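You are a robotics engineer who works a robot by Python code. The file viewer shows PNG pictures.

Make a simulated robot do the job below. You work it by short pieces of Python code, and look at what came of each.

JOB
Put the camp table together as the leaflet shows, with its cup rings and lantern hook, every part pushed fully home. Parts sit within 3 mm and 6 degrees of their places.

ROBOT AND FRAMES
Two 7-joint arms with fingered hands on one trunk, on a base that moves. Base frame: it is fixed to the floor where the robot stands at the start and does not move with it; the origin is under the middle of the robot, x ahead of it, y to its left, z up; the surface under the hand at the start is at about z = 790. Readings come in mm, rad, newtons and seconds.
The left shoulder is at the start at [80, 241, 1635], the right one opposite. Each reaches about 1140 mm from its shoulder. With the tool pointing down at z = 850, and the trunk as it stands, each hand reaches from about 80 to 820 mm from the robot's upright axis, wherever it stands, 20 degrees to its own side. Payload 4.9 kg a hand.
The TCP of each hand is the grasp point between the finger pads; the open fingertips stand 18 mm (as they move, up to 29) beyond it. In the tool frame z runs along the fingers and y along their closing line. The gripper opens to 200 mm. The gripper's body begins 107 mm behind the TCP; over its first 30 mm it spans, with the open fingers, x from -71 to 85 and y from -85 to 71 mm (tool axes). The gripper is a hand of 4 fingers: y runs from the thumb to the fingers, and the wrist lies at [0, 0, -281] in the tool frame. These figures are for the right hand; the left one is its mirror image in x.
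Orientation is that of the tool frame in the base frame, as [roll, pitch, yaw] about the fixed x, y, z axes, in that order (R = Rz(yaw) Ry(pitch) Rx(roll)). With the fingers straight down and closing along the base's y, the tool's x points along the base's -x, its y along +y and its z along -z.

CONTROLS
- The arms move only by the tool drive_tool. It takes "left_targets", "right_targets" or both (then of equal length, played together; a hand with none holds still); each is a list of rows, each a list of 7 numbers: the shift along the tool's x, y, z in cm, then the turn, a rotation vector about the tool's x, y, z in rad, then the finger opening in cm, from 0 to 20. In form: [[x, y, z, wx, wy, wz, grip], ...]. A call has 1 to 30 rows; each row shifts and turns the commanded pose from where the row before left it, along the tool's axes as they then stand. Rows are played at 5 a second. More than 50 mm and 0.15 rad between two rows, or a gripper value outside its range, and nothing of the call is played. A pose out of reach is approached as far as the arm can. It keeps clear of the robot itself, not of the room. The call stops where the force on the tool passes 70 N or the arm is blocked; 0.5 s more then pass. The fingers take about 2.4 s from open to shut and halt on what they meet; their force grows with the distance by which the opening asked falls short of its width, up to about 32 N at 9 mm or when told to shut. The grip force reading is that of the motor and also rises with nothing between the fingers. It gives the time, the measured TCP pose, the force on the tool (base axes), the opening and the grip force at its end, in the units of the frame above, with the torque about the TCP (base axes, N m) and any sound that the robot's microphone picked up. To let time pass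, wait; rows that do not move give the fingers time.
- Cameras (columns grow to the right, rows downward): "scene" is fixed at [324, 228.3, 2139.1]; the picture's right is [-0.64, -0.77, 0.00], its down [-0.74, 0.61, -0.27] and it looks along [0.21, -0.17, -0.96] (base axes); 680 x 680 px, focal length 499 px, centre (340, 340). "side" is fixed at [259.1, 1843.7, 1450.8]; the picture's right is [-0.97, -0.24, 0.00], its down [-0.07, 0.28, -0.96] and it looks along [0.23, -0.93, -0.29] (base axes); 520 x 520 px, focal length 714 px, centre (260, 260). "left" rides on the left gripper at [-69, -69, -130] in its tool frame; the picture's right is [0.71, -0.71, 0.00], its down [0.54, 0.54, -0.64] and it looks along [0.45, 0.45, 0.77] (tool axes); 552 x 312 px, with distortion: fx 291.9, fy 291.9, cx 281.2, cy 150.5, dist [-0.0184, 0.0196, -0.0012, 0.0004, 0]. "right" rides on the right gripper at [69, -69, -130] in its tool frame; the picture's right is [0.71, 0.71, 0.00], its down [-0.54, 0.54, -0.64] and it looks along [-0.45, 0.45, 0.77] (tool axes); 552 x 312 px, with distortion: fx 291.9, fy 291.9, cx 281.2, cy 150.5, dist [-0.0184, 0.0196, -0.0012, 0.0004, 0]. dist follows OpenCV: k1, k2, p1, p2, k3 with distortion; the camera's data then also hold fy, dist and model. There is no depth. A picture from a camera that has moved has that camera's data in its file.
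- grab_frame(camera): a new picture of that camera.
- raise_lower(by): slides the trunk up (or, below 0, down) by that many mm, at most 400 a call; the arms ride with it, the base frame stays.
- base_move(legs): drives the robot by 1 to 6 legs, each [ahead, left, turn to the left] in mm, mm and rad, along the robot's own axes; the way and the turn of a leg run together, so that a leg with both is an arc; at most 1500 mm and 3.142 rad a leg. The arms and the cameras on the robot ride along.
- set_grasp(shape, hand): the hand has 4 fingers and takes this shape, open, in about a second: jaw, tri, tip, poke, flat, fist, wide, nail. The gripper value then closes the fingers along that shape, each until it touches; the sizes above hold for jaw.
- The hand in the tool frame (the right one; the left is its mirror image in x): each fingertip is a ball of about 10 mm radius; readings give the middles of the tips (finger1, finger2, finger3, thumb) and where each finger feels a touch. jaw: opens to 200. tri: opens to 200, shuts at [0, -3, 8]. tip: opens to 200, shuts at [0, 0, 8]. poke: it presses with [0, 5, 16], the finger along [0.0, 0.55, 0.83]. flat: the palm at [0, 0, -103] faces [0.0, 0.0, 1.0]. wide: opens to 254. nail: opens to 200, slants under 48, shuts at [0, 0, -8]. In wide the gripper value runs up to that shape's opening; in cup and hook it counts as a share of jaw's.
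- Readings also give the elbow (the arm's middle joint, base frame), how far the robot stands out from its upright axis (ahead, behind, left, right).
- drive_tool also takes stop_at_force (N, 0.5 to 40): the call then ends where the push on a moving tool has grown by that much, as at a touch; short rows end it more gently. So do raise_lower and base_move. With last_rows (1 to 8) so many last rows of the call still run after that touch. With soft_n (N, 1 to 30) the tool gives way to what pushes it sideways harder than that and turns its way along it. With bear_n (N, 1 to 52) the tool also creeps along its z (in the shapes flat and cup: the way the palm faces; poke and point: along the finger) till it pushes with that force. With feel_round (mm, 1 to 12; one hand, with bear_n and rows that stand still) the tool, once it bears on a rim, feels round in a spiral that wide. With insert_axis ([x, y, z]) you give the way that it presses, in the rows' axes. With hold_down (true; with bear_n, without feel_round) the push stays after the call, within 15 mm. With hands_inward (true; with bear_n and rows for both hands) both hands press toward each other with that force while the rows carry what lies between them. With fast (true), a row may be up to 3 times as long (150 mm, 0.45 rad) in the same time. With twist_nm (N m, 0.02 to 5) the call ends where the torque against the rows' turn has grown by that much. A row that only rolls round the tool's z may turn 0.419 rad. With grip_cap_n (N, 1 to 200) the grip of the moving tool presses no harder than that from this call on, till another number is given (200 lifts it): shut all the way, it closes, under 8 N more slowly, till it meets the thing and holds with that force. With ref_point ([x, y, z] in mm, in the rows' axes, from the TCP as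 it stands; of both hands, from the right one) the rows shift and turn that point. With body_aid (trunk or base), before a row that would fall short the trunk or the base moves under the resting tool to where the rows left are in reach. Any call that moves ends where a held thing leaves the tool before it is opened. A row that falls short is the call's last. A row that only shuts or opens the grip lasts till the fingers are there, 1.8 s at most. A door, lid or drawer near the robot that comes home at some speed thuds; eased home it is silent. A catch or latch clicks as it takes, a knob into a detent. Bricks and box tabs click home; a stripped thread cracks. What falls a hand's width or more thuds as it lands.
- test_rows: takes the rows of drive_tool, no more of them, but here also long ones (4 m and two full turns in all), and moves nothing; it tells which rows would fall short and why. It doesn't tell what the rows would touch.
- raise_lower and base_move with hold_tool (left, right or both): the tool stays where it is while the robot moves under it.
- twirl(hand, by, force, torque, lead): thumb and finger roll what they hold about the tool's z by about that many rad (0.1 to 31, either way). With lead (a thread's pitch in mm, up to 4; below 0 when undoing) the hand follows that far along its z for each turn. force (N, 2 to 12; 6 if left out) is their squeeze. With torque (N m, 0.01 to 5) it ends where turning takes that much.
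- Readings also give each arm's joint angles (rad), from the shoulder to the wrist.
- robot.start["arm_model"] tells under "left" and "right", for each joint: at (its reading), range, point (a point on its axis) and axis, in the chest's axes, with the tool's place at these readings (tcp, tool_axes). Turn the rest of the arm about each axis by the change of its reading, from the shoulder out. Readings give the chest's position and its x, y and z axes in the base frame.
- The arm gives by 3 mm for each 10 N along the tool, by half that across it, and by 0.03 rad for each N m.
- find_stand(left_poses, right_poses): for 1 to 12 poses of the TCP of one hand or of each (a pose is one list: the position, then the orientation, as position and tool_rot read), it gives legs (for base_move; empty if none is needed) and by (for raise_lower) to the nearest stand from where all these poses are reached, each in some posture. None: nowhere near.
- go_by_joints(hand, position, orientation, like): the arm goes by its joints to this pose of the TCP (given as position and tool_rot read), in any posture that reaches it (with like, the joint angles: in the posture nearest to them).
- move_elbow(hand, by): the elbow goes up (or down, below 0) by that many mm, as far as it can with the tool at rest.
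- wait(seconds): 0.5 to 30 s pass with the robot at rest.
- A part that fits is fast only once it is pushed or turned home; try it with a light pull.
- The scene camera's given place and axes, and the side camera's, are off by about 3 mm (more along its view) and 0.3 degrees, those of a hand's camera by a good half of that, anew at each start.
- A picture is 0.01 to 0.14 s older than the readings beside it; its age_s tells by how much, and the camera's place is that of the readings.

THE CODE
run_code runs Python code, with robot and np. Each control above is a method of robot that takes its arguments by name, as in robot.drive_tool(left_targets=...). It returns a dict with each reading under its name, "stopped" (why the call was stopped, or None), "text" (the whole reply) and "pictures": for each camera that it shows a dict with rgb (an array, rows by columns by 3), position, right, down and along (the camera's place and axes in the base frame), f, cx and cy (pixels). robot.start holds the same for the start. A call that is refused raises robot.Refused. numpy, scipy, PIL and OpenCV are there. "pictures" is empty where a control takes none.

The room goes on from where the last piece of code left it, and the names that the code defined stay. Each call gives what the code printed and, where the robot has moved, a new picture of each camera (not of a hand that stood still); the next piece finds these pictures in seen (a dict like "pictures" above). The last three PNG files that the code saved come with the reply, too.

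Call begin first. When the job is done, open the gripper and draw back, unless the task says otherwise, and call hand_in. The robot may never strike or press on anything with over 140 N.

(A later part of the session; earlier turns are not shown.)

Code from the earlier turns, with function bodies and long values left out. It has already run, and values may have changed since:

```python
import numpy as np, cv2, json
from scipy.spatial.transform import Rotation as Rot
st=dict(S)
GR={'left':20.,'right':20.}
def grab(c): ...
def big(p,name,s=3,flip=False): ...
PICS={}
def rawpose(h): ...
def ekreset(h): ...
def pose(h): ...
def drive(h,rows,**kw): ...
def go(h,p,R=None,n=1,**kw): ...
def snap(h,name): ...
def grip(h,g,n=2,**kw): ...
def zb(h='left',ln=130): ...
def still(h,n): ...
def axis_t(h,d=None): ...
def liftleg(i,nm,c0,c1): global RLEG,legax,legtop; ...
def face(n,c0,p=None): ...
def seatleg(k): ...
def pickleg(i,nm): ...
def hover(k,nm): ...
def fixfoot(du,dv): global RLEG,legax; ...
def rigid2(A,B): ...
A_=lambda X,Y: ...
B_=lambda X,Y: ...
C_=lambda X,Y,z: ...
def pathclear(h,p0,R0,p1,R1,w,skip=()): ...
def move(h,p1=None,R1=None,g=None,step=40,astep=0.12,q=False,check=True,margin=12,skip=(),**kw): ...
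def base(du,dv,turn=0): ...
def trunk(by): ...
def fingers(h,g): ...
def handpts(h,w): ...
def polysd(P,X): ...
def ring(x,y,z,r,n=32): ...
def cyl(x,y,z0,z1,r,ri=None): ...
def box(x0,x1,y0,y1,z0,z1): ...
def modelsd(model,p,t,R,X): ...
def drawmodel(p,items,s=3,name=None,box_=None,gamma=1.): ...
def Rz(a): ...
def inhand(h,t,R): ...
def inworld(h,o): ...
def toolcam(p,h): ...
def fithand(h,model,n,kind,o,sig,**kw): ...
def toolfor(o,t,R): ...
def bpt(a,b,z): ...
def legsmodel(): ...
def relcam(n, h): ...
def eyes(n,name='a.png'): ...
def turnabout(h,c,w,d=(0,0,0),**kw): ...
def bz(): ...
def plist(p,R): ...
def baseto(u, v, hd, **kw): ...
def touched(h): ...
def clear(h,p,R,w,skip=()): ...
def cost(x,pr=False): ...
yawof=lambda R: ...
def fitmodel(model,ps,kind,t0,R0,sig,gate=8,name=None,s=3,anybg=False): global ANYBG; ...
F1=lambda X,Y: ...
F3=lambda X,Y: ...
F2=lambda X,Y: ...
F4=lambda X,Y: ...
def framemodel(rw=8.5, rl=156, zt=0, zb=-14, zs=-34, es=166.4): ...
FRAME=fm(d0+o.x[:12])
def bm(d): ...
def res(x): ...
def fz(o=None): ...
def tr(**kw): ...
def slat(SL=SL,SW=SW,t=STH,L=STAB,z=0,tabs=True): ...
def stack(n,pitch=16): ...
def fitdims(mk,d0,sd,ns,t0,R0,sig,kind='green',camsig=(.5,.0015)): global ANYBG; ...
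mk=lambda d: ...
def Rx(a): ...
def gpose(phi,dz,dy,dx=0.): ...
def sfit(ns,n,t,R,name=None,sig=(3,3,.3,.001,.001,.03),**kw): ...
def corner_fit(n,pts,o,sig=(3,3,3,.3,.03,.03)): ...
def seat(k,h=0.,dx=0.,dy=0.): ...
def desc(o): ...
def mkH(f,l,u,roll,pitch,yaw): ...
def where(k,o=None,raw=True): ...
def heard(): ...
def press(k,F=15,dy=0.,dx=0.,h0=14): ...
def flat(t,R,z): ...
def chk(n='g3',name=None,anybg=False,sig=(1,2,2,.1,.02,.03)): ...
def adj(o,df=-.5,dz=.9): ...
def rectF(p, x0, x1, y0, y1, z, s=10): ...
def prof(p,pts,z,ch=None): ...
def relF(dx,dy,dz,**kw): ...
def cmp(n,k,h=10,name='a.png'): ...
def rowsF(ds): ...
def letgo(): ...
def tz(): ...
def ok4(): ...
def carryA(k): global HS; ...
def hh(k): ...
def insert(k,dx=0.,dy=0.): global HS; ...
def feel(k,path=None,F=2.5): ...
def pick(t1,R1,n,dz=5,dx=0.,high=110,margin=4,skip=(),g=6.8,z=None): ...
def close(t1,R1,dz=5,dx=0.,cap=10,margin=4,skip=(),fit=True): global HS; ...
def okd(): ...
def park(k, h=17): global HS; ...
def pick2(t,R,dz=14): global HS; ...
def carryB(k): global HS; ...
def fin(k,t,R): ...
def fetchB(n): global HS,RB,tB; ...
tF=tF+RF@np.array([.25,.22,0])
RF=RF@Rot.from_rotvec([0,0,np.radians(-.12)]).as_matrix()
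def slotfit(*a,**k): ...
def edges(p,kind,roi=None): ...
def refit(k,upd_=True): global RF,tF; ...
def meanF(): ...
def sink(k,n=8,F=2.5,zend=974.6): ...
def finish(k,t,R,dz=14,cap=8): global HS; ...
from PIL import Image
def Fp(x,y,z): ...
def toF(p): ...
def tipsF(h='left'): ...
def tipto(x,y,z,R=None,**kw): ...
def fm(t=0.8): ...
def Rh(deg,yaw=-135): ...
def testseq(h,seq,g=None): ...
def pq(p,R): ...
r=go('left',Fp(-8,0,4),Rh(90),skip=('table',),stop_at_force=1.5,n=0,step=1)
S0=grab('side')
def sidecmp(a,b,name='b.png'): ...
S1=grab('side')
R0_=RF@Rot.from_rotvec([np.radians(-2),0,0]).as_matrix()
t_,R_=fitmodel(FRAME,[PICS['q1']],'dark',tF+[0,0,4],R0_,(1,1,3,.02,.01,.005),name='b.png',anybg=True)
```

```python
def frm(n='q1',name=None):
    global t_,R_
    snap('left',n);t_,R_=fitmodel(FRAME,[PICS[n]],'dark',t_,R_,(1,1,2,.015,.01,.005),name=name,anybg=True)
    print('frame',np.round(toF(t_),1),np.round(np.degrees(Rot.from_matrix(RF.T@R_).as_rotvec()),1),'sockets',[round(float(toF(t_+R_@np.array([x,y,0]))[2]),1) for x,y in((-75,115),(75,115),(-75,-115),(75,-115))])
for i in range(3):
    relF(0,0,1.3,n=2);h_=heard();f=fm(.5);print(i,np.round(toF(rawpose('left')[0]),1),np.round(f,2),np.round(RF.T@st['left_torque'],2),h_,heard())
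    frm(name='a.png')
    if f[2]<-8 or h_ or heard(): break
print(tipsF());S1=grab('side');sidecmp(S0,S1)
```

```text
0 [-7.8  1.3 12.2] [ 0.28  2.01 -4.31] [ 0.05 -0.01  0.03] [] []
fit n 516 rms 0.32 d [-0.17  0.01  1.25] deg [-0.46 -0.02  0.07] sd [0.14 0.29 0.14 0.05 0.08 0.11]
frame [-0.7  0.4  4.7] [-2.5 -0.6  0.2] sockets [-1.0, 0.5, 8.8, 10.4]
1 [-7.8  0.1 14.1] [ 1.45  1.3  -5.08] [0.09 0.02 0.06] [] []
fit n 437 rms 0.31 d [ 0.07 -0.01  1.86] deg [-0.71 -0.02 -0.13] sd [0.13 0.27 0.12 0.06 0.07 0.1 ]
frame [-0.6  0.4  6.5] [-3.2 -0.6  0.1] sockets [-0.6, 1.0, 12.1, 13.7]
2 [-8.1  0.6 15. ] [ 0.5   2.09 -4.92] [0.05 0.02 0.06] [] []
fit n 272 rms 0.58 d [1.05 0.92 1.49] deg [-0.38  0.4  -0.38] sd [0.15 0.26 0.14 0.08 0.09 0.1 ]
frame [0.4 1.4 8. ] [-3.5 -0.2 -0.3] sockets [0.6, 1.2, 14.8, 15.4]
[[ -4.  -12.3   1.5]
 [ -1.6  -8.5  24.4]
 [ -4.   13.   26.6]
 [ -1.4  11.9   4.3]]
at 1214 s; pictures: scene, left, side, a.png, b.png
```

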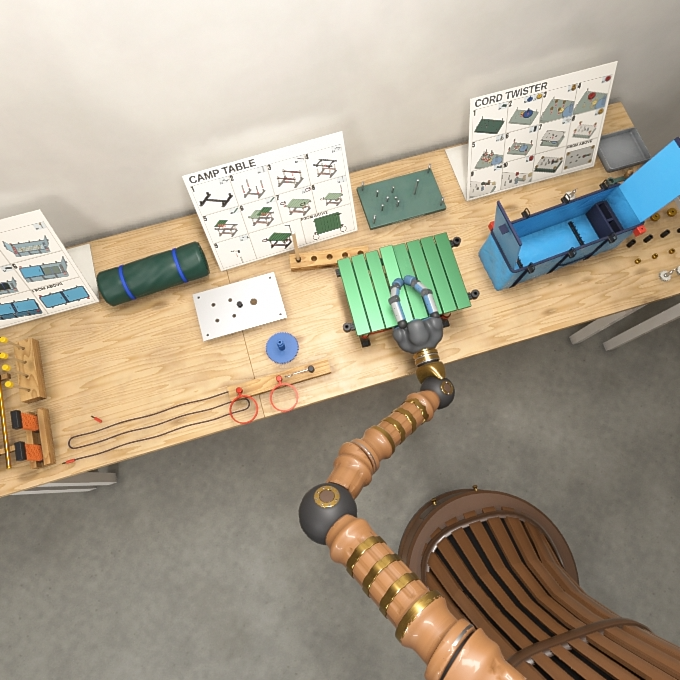

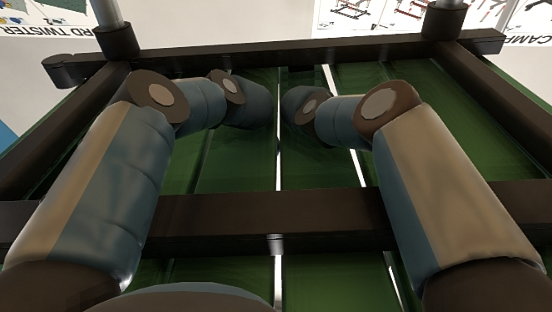

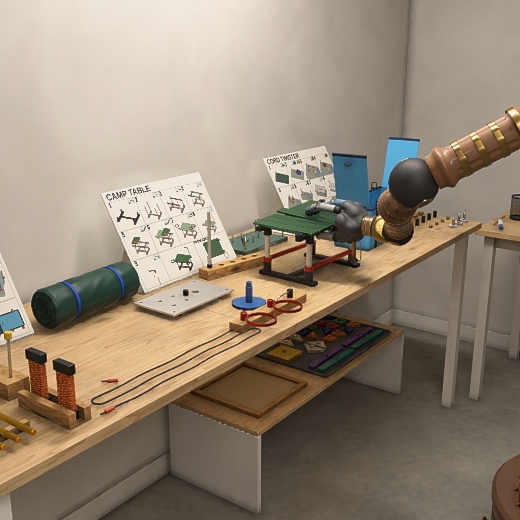

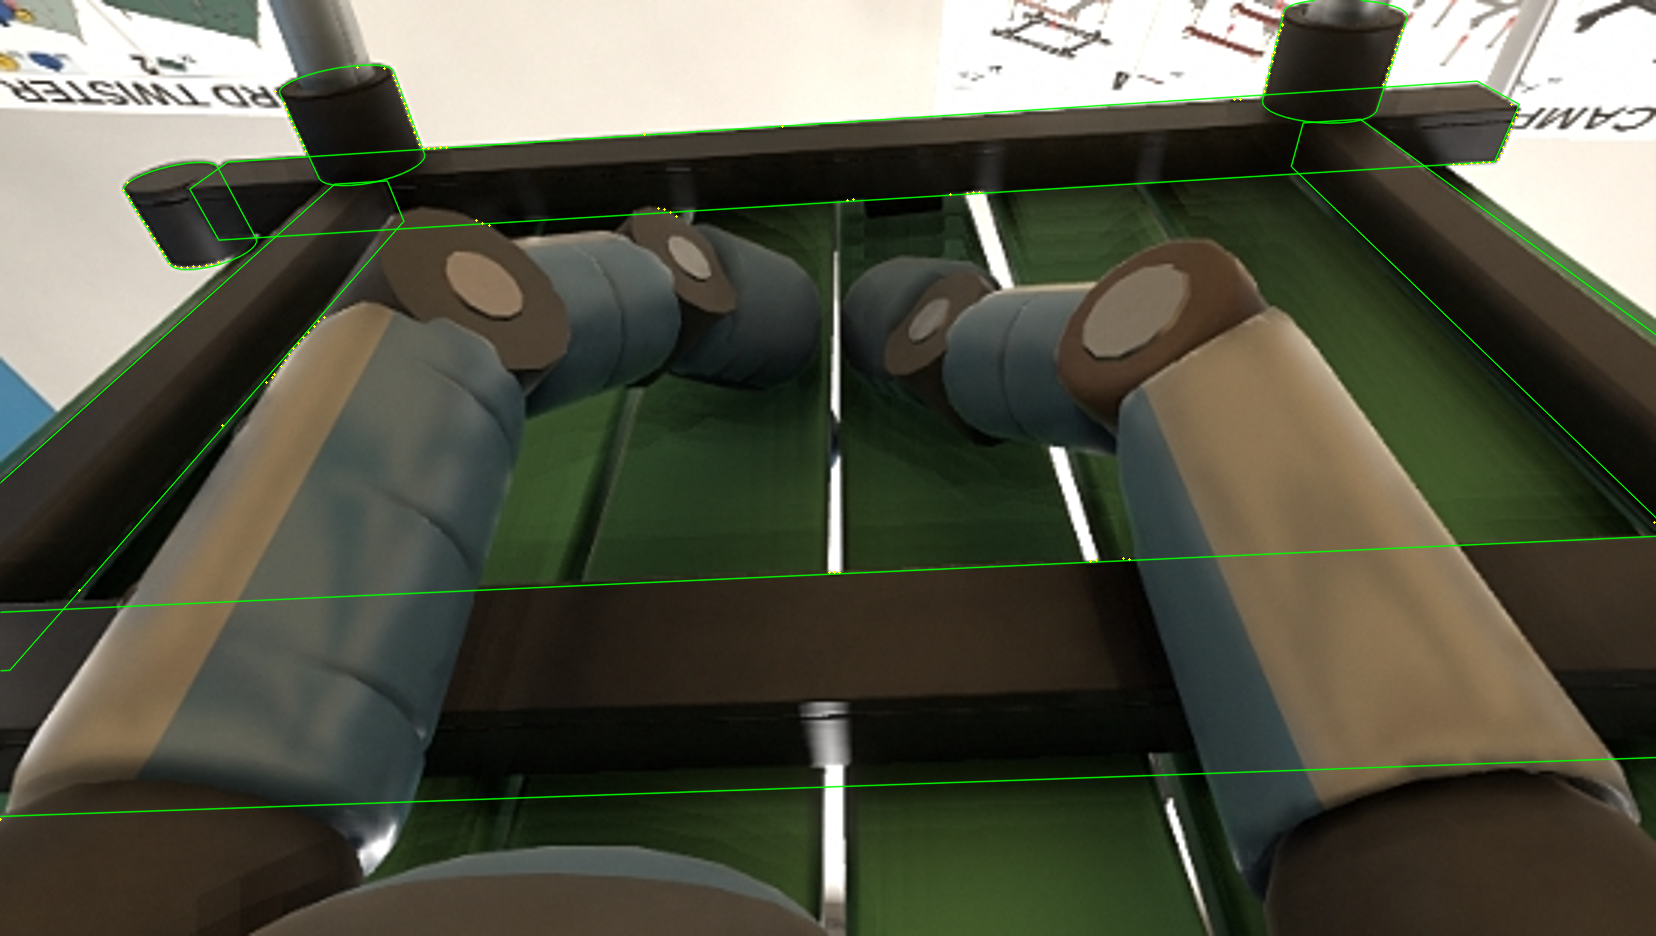

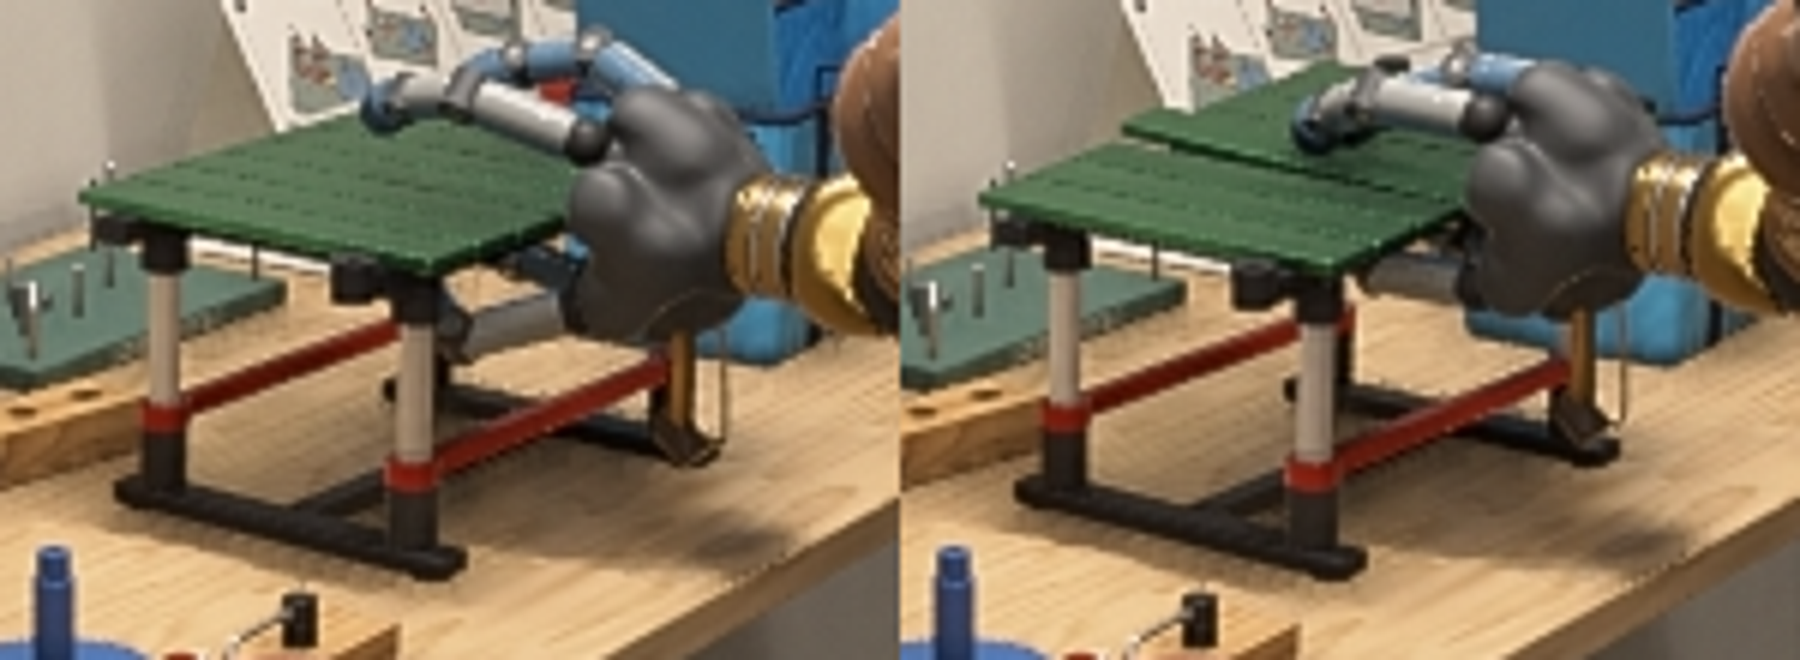

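```python
for i in range(7):
    relF(0,0,-1.6,n=2);h_=heard();f=fm(.5);print(i,np.round(toF(rawpose('left')[0]),1),np.round(f,2),np.round(RF.T@st['left_torque'],2),h_,heard())
    if f[2]>1.5: break
    t_=t_-[0,0,1.5];frm(name='a.png')
print(tipsF());S1=grab('side');sidecmp(S0,S1)
```

```text
0 [-8.1  0.5 13.8] [ 0.95  1.88 -4.15] [0.06 0.02 0.02] [] []
fit n 371 rms 0.52 d [-1.26 -0.01 -0.6 ] deg [ 0.52 -0.16 -0.  ] sd [0.17 0.32 0.18 0.07 0.11 0.12]
frame [-0.9  1.4  5.9] [-3.  -0.4 -0.3] sockets [-0.7, 0.4, 11.4, 12.5]
1 [-8.1  0.2 10.8] [ 0.49  0.61 -3.46] [ 0.02 -0.    0.05] [] []
fit n 517 rms 0.38 d [ 1.84 -0.19  3.46] deg [ 0.76  2.2  -0.19] sd [0.15 0.32 0.27 0.05 0.19 0.12]
frame [0.9 1.4 7.9] [-2.2  1.8 -0.6] sockets [5.7, 1.0, 14.7, 10.1]
2 [-7.8  0.2 10.4] [-0.07 -0.33 -3.54] [ 0.09  0.04 -0.03] [] []
fit n 448 rms 0.58 d [1.2  0.21 2.71] deg [ 0.96  1.81 -0.4 ] sd [0.14 0.25 0.19 0.07 0.12 0.09]
frame [2.2 1.7 9. ] [-1.3  3.6 -1. ] sockets [11.0, 1.7, 16.3, 7.0]
3 [-8.  -0.2  9.4] [ 0.92 -0.51 -3.71] [0.09 0.05 0.01] [] []
fit n 477 rms 0.58 d [-0.26  0.53  0.72] deg [ 0.96  0.62 -0.09] sd [0.14 0.27 0.21 0.08 0.13 0.1 ]
frame [2.  2.2 8.2] [-0.3  4.2 -1.1] sockets [13.0, 2.0, 14.5, 3.5]
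4 [-8.2 -0.1  9.1] [ 1.19 -1.41 -2.41] [ 0.11 -0.    0.01] [] []
fit n 462 rms 0.58 d [ 0.14 -0.13  0.82] deg [-0.05 -0.01  0.06] sd [0.15 0.28 0.22 0.08 0.15 0.11]
frame [2.2 2.1 7.5] [-0.4  4.2 -1.1] sockets [12.2, 1.2, 13.8, 2.9]
5 [-8.1  1.   5.6] [ 0.77 -1.15 -2.91] [ 0.06  0.01 -0.01] ['heard: snap'] []
fit n 538 rms 0.54 d [-0.48 -0.52  1.13] deg [0.78 0.57 0.01] sd [0.13 0.31 0.22 0.07 0.16 0.12]
frame [1.8 1.6 7.2] [ 0.4  4.7 -1.1] sockets [14.2, 1.7, 12.7, 0.3]
6 [-7.9 -0.3  3.3] [1.64 0.   0.49] [ 0.02 -0.01  0.02] [] []
fit n 511 rms 0.54 d [ 0.35 -0.44  0.96] deg [-0.07 -0.32  0.08] sd [0.14 0.31 0.24 0.08 0.16 0.12]
frame [2.2 1.2 6.6] [ 0.3  4.4 -1. ] sockets [13.0, 1.5, 11.8, 0.2]
[[ -4.3 -12.5  -8.2]
 [ -0.8  -9.3  15. ]
 [ -4.   13.   17.1]
 [ -1.1  10.7  -6.8]]
at 1223 s; pictures: scene, left, side, a.png, b.png
```

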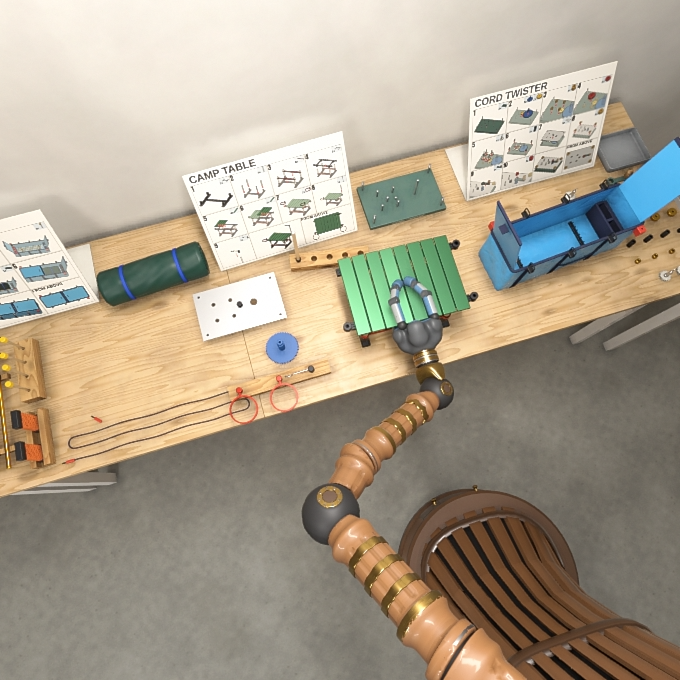

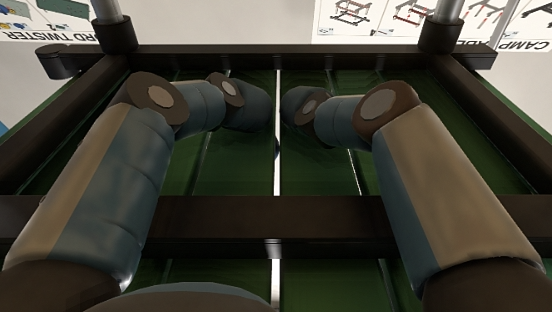

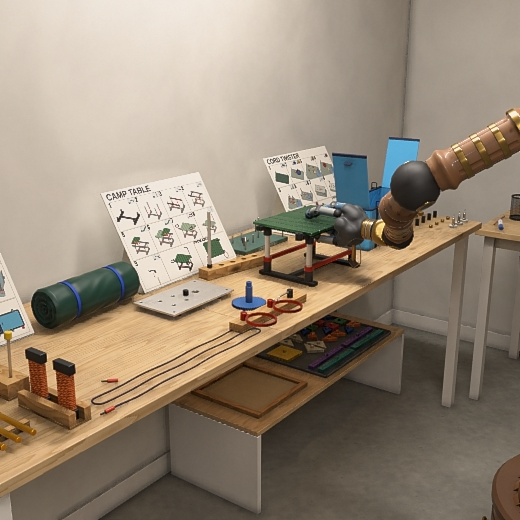

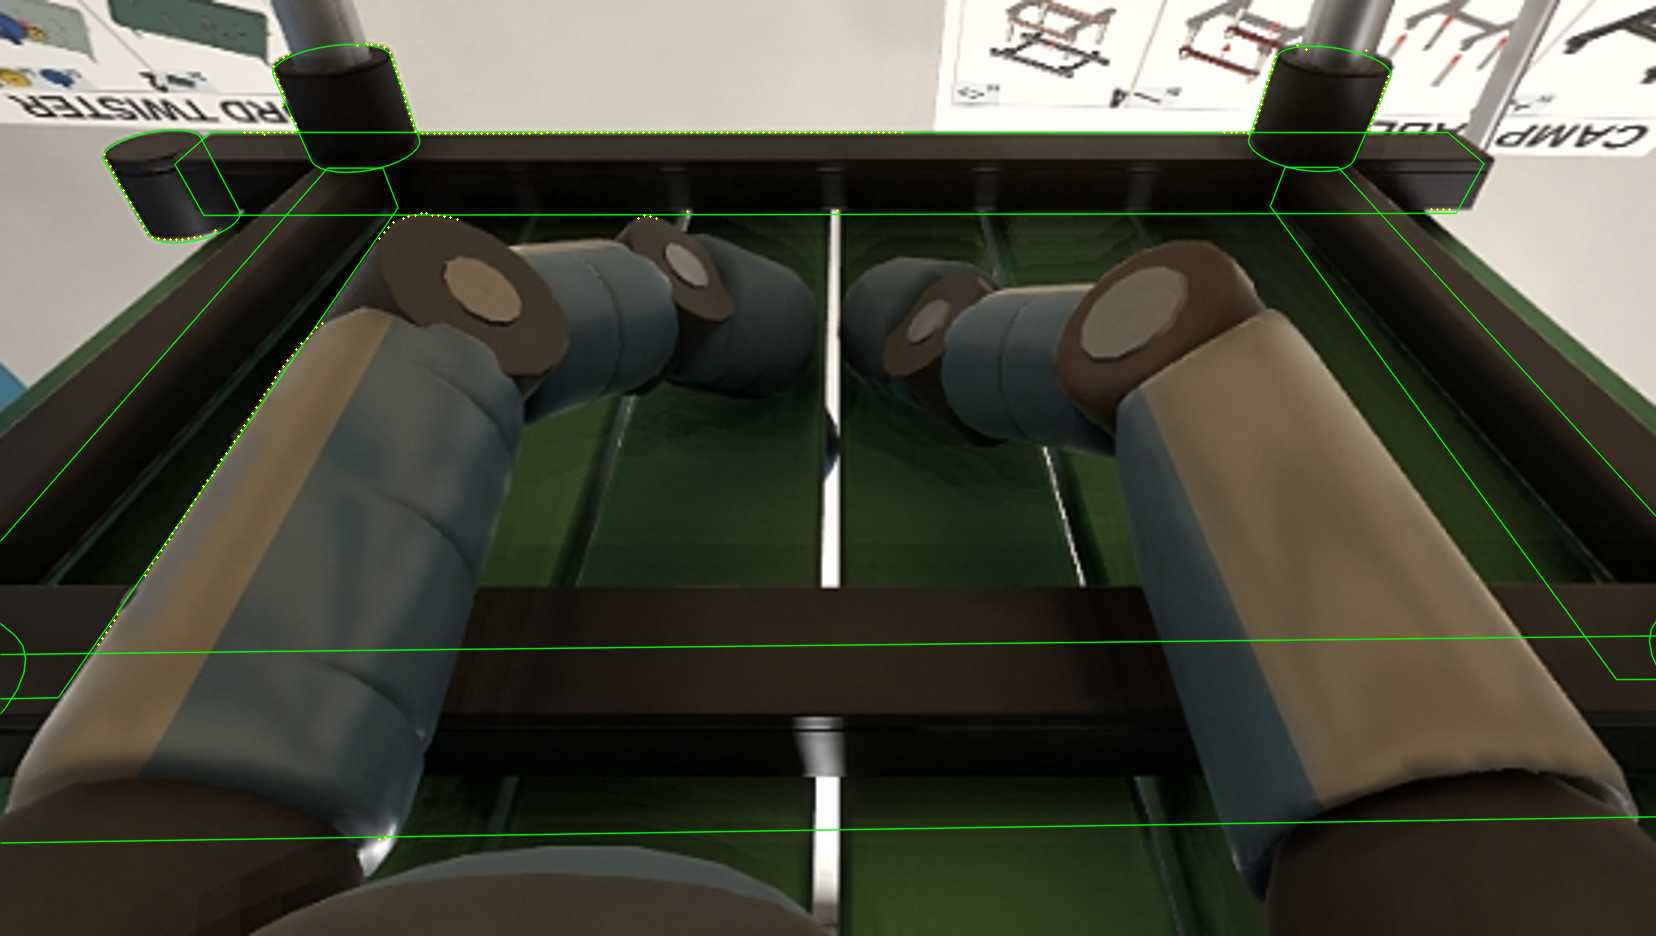

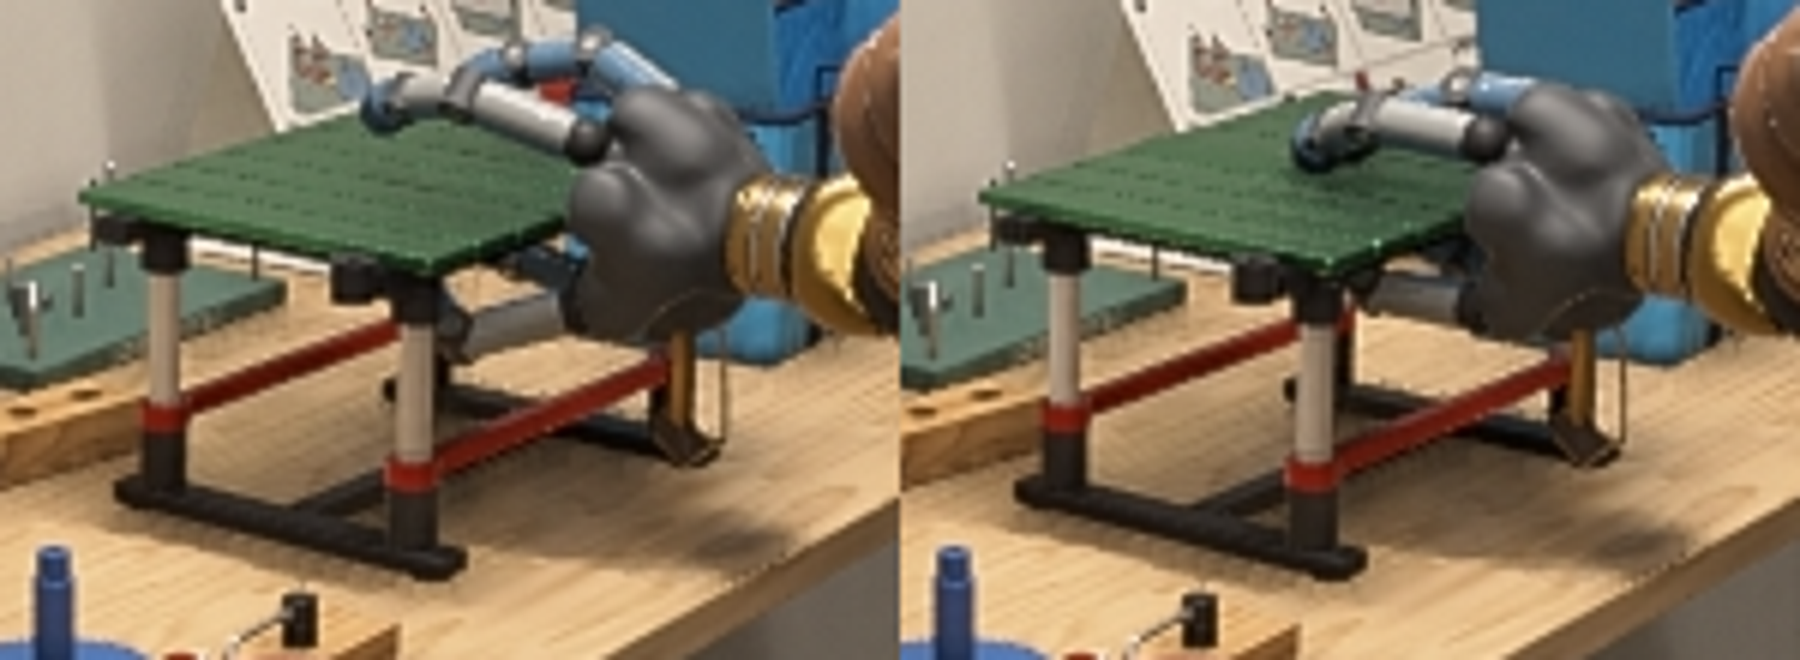

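```python
GR['left']=7.0;drive('left',still('left',5));print(heard(),touched('left'),st['left_gripper_width']);ekreset('left')
S0=grab('side');snap('left','q2')
t_,R_=tF,RF;frm(name='a.png')
r=go('left',Fp(-83,0,4),Rh(90),skip=('table',),stop_at_force=2.5,n=0,step=10);assert not r['stopped']
print(tipsF(),heard())
for i in range(9):
    relF(0,0,1.2,n=1);h_=heard();f=fm(.5);print(i,tipsF()[[0,3],2],np.round(f,2),touched('left'),h_,heard())
    if f[2]<-5 or h_ or heard(): break
S1=grab('side');sidecmp(S0,S1)
```

```text
[] [] 70.0
fit n 263 rms 0.45 d [-0.45 -1.66 -0.48] deg [ 0.   -0.58  0.43] sd [0.17 0.3  0.17 0.1  0.11 0.12]
frame [-0.5 -1.7 -0.5] [ 0.  -0.6  0.4] sockets [-1.2, 0.3, -1.2, 0.3]
left t 1228.7 uvz [539.49  48.12 951.1 ] est [538.83  48.34 951.44] zax [0.999, -0.047, 0.0] yaw 177.3 F [ 0.08 -0.18 -0.3 ] M [-0.   -0.02 -0.01] w 70.0 gf 0.0  
[[-74.9 -31.8 -27.7]
 [-74.4 -32.1  35.7]
 [-74.6  32.   35.7]
 [-74.4  30.7 -27.9]] []
0 [-26.  -26.3] [0.06 0.03 0.5 ] [] [] []
1 [-25.2 -25.4] [-0.39 -0.14  0.06] [] [] []
2 [-24.  -24.2] [ 0.23 -0.08  0.25] [] [] []
3 [-23.  -23.1] [ 0.27 -0.13 -0.1 ] [] [] []
4 [-21.8 -22.4] [-0.33 -0.52 -1.68] ['left_touch: [[-39.4, 6.5, 8.1], -, -, [6.5, -38.6, 8.2]]'] [] []
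5 [-20.8 -21.2] [-0.47 -0.93 -4.4 ] ['left_touch: [[-39.5, 5.1, 8.6], -, -, [5.7, -39.9, 7.5]]'] [] []
6 [-20.1 -19.7] [ 0.55 -0.19 -5.44] ['left_touch: [[-40.1, 4.8, 7.7], -, -, [5.9, -40.1, 7.7]]'] [] []
at 1236 s; pictures: scene, left, side, a.png, b.png
```

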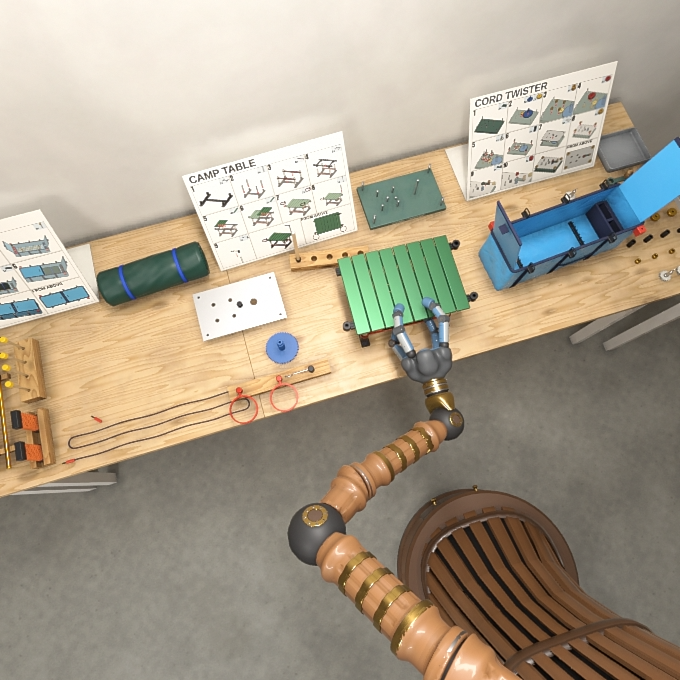

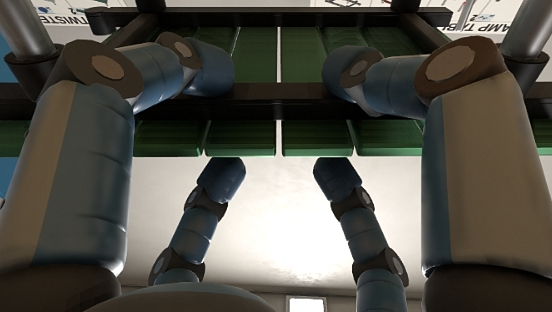

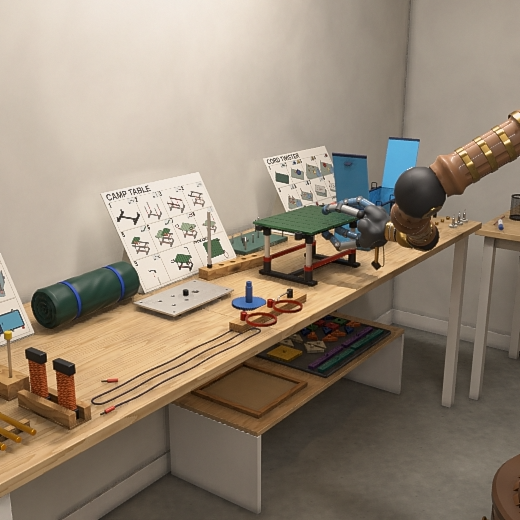

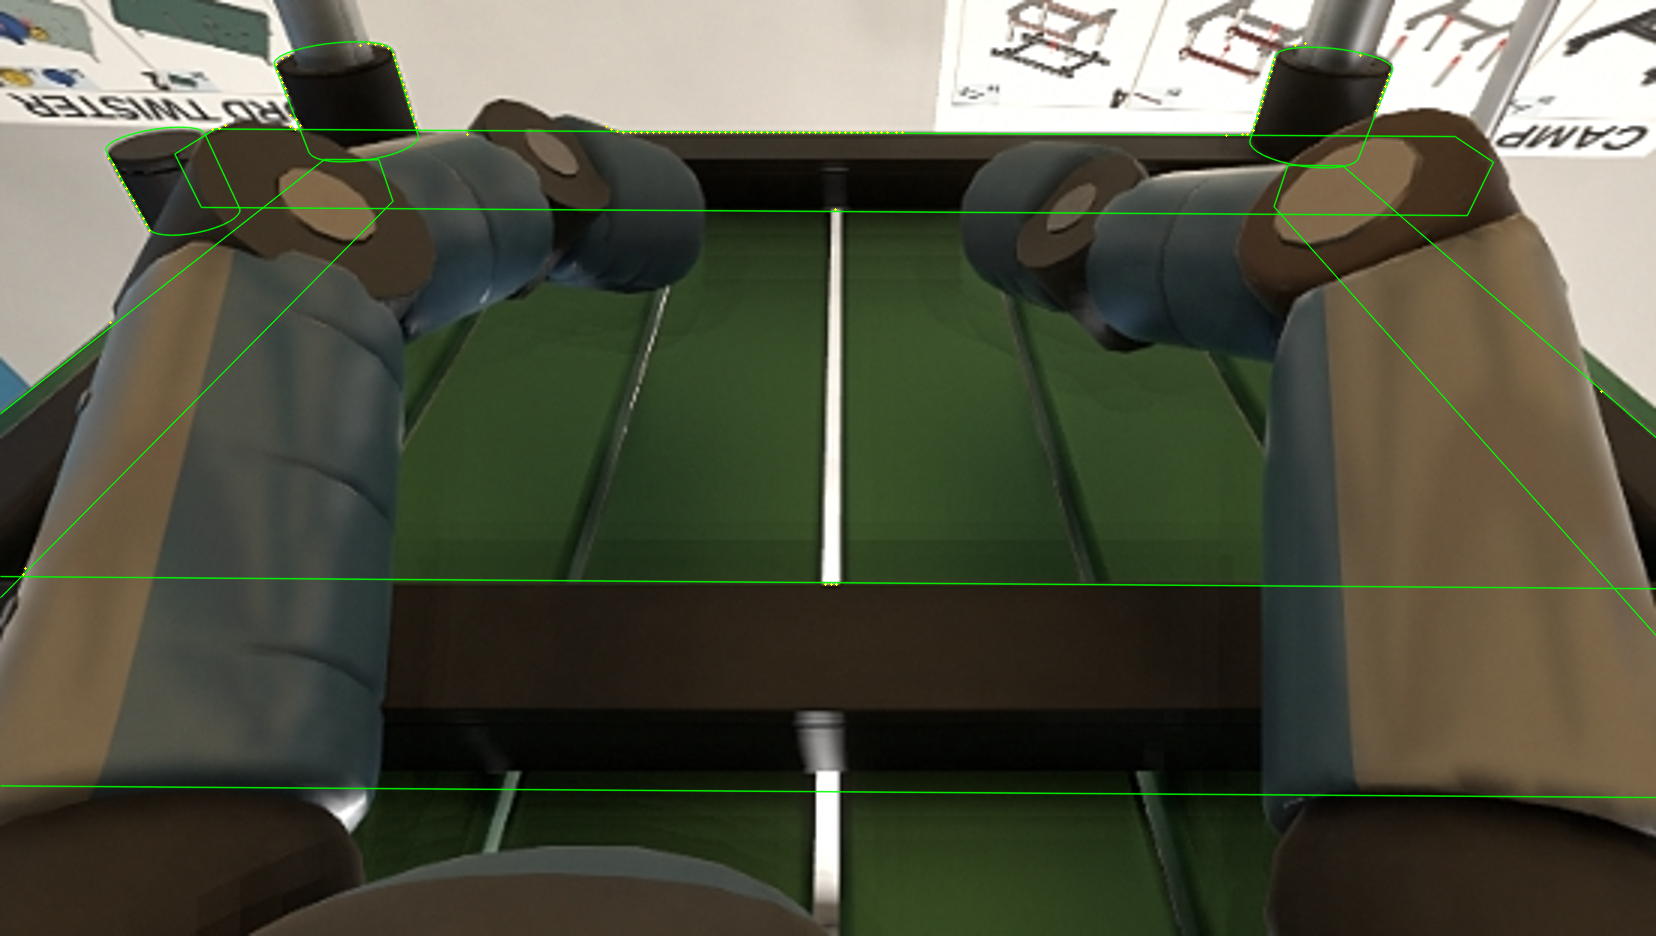

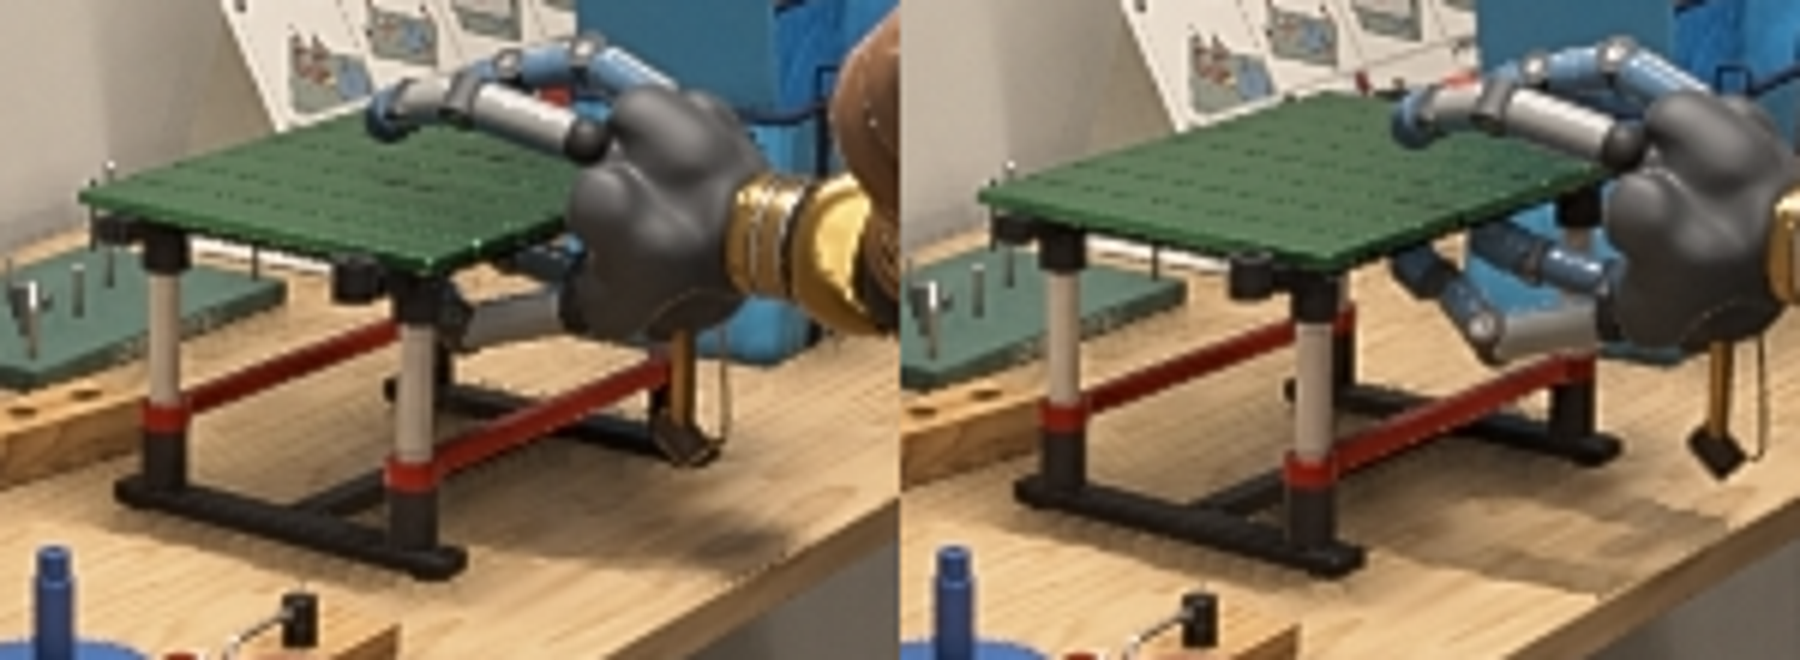

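```python
relF(0,0,-4,n=6);relF(0,0,-4,n=3);print(heard(),touched('left'),fm());ekreset('left')
RS=Rot.from_rotvec(np.radians(7)*RF[:,0]).as_matrix()@Rh(90)
TIP0=np.array([0,-45,8.])   # thumb: lower left
print([np.round(RF.T@RS@np.array(t),1) for t in st['left_fingertips']])
r=tipto(-74,18.5,-29,RS,skip=('table',),stop_at_force=2.5,n=0,step=5,astep=.03);assert not r['stopped'];print(tipsF())
r=tipto(-20,18.5,-29,RS,skip=('table',),stop_at_force=2.,n=0,step=5);assert not r['stopped'];print(tipsF())
fingers('left',4.0);print(tipsF(),touched('left'),fm())
```

```text
[] [] [ 0.05  0.04 -0.17]
[array([  8.4, -27.3, -34.2]), array([  7.9, -35.5,  28. ]), array([ 7.8, 28.2, 35.7]), array([  7.5,  34.5, -27.1])]
left t 1240.4 uvz [538.17  30.01 945.9 ] est [538.23  30.87 946.28] zax [0.999, -0.052, 0.001] yaw 177.0 F [-0.29  0.96  0.2 ] M [-0.01  0.02 -0.01] w 70.5 gf 0.0  
[[-73.7 -45.1 -35.7]
 [-74.3 -53.2  26.5]
 [-74.2  10.4  34.2]
 [-74.4  16.8 -28.6]]
left t 1243.1 uvz [593.16  29.16 946.7 ] est [592.59  29.15 946.71] zax [0.999, -0.048, 0.001] yaw 177.2 F [-0.41 -0.06  0.3 ] M [ 0.02 -0.    0.03] w 70.5 gf 0.1  
[[-19.3 -44.2 -35.3]
 [-19.8 -52.3  26.9]
 [-19.9  11.3  34.6]
 [-20.2  17.7 -28.2]]
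[[-20.2 -35.2 -23. ]
 [-19.1 -38.7  17.6]
 [-20.9   0.9  21.4]
 [-19.8   6.  -19.2]] [] [-0.09  0.16  0.21]
at 1246 s; pictures: scene, left, side
```

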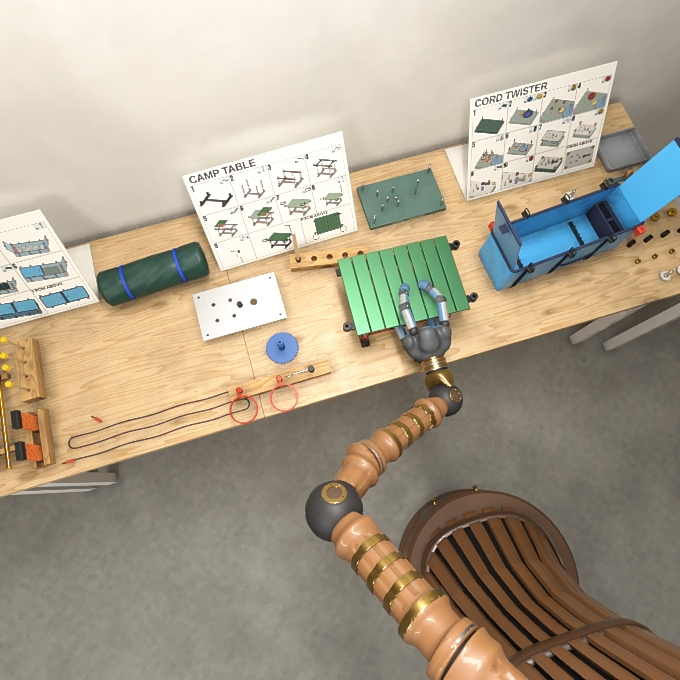

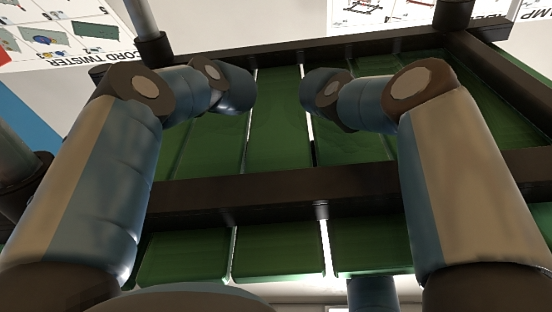

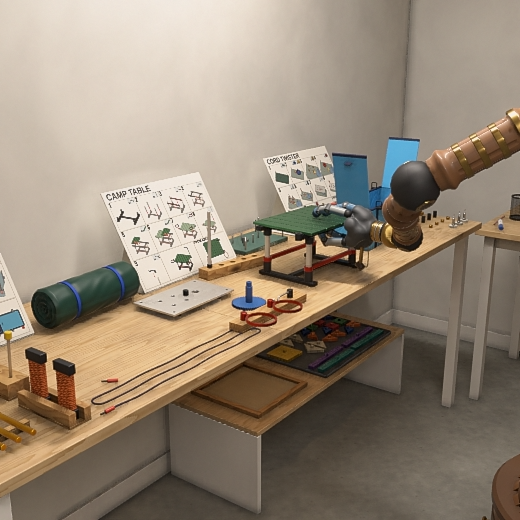

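```python
relF(0,12.5,5,n=4,stop_at_force=2);print(tipsF());S0=grab('side');snap('left','q2')
for i in range(9):
    relF(0,0,1.0,n=1);h_=heard();f=fm(.5);print(i,tipsF()[[0,3]].ravel(),np.round(f,2),touched('left'),h_,heard())
    if f[2]<-1.3 or h_ or heard(): break
S1=grab('side');sidecmp(S0,S1);snap('left','q3');big(PICS['q3'],'a.png',3,flip=True)
```

```text
[[-20.6 -23.3 -20.3]
 [-19.2 -27.5  22.5]
 [-19.9  13.8  27.9]
 [-19.8  18.1 -14.5]]
0 [-20.8 -23.1 -19.1 -20.   18.3 -13.3] [ 0.01 -0.24 -0.12] [] [] []
1 [-20.8 -23.2 -18.1 -20.   18.2 -12.3] [-0.13  0.22 -0.6 ] [] [] []
2 [-20.6 -23.  -17.  -19.9  18.4 -11.2] [ 0.22  0.44 -0.1 ] [] [] []
3 [-20.5 -23.2 -16.  -19.8  18.2 -10.2] [ 0.02 -0.13 -0.07] [] [] []
4 [-20.5 -23.2 -15.  -19.8  18.2  -9.2] [-0.23  0.15  0.24] ['left_touch: [-, -, -, [6.6, -23.6, 8.0]]'] [] []
5 [-20.6 -23.3 -14.  -19.7  18.4  -8.6] [ 0.03 -0.02 -0.47] ['left_touch: [-, -, -, [7.4, -24.9, 8.8]]'] [] []
6 [-20.5 -23.6 -13.1 -19.6  18.1  -7.7] [-0.3  -0.13 -0.41] [] [] []
7 [-20.5 -23.6 -12.1 -19.7  18.1  -6.7] [ 0.05 -0.19 -0.05] ['left_touch: [-, -, -, [6.7, -23.7, 8.3]]'] [] []
8 [-20.5 -23.6 -11.1 -19.7  18.1  -5.7] [-0.13  0.02 -0.38] ['left_touch: [-, -, -, [7.1, -24.1, 9.2]]'] [] []
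at 1256 s; pictures: scene, left, side, b.png, a.png
```

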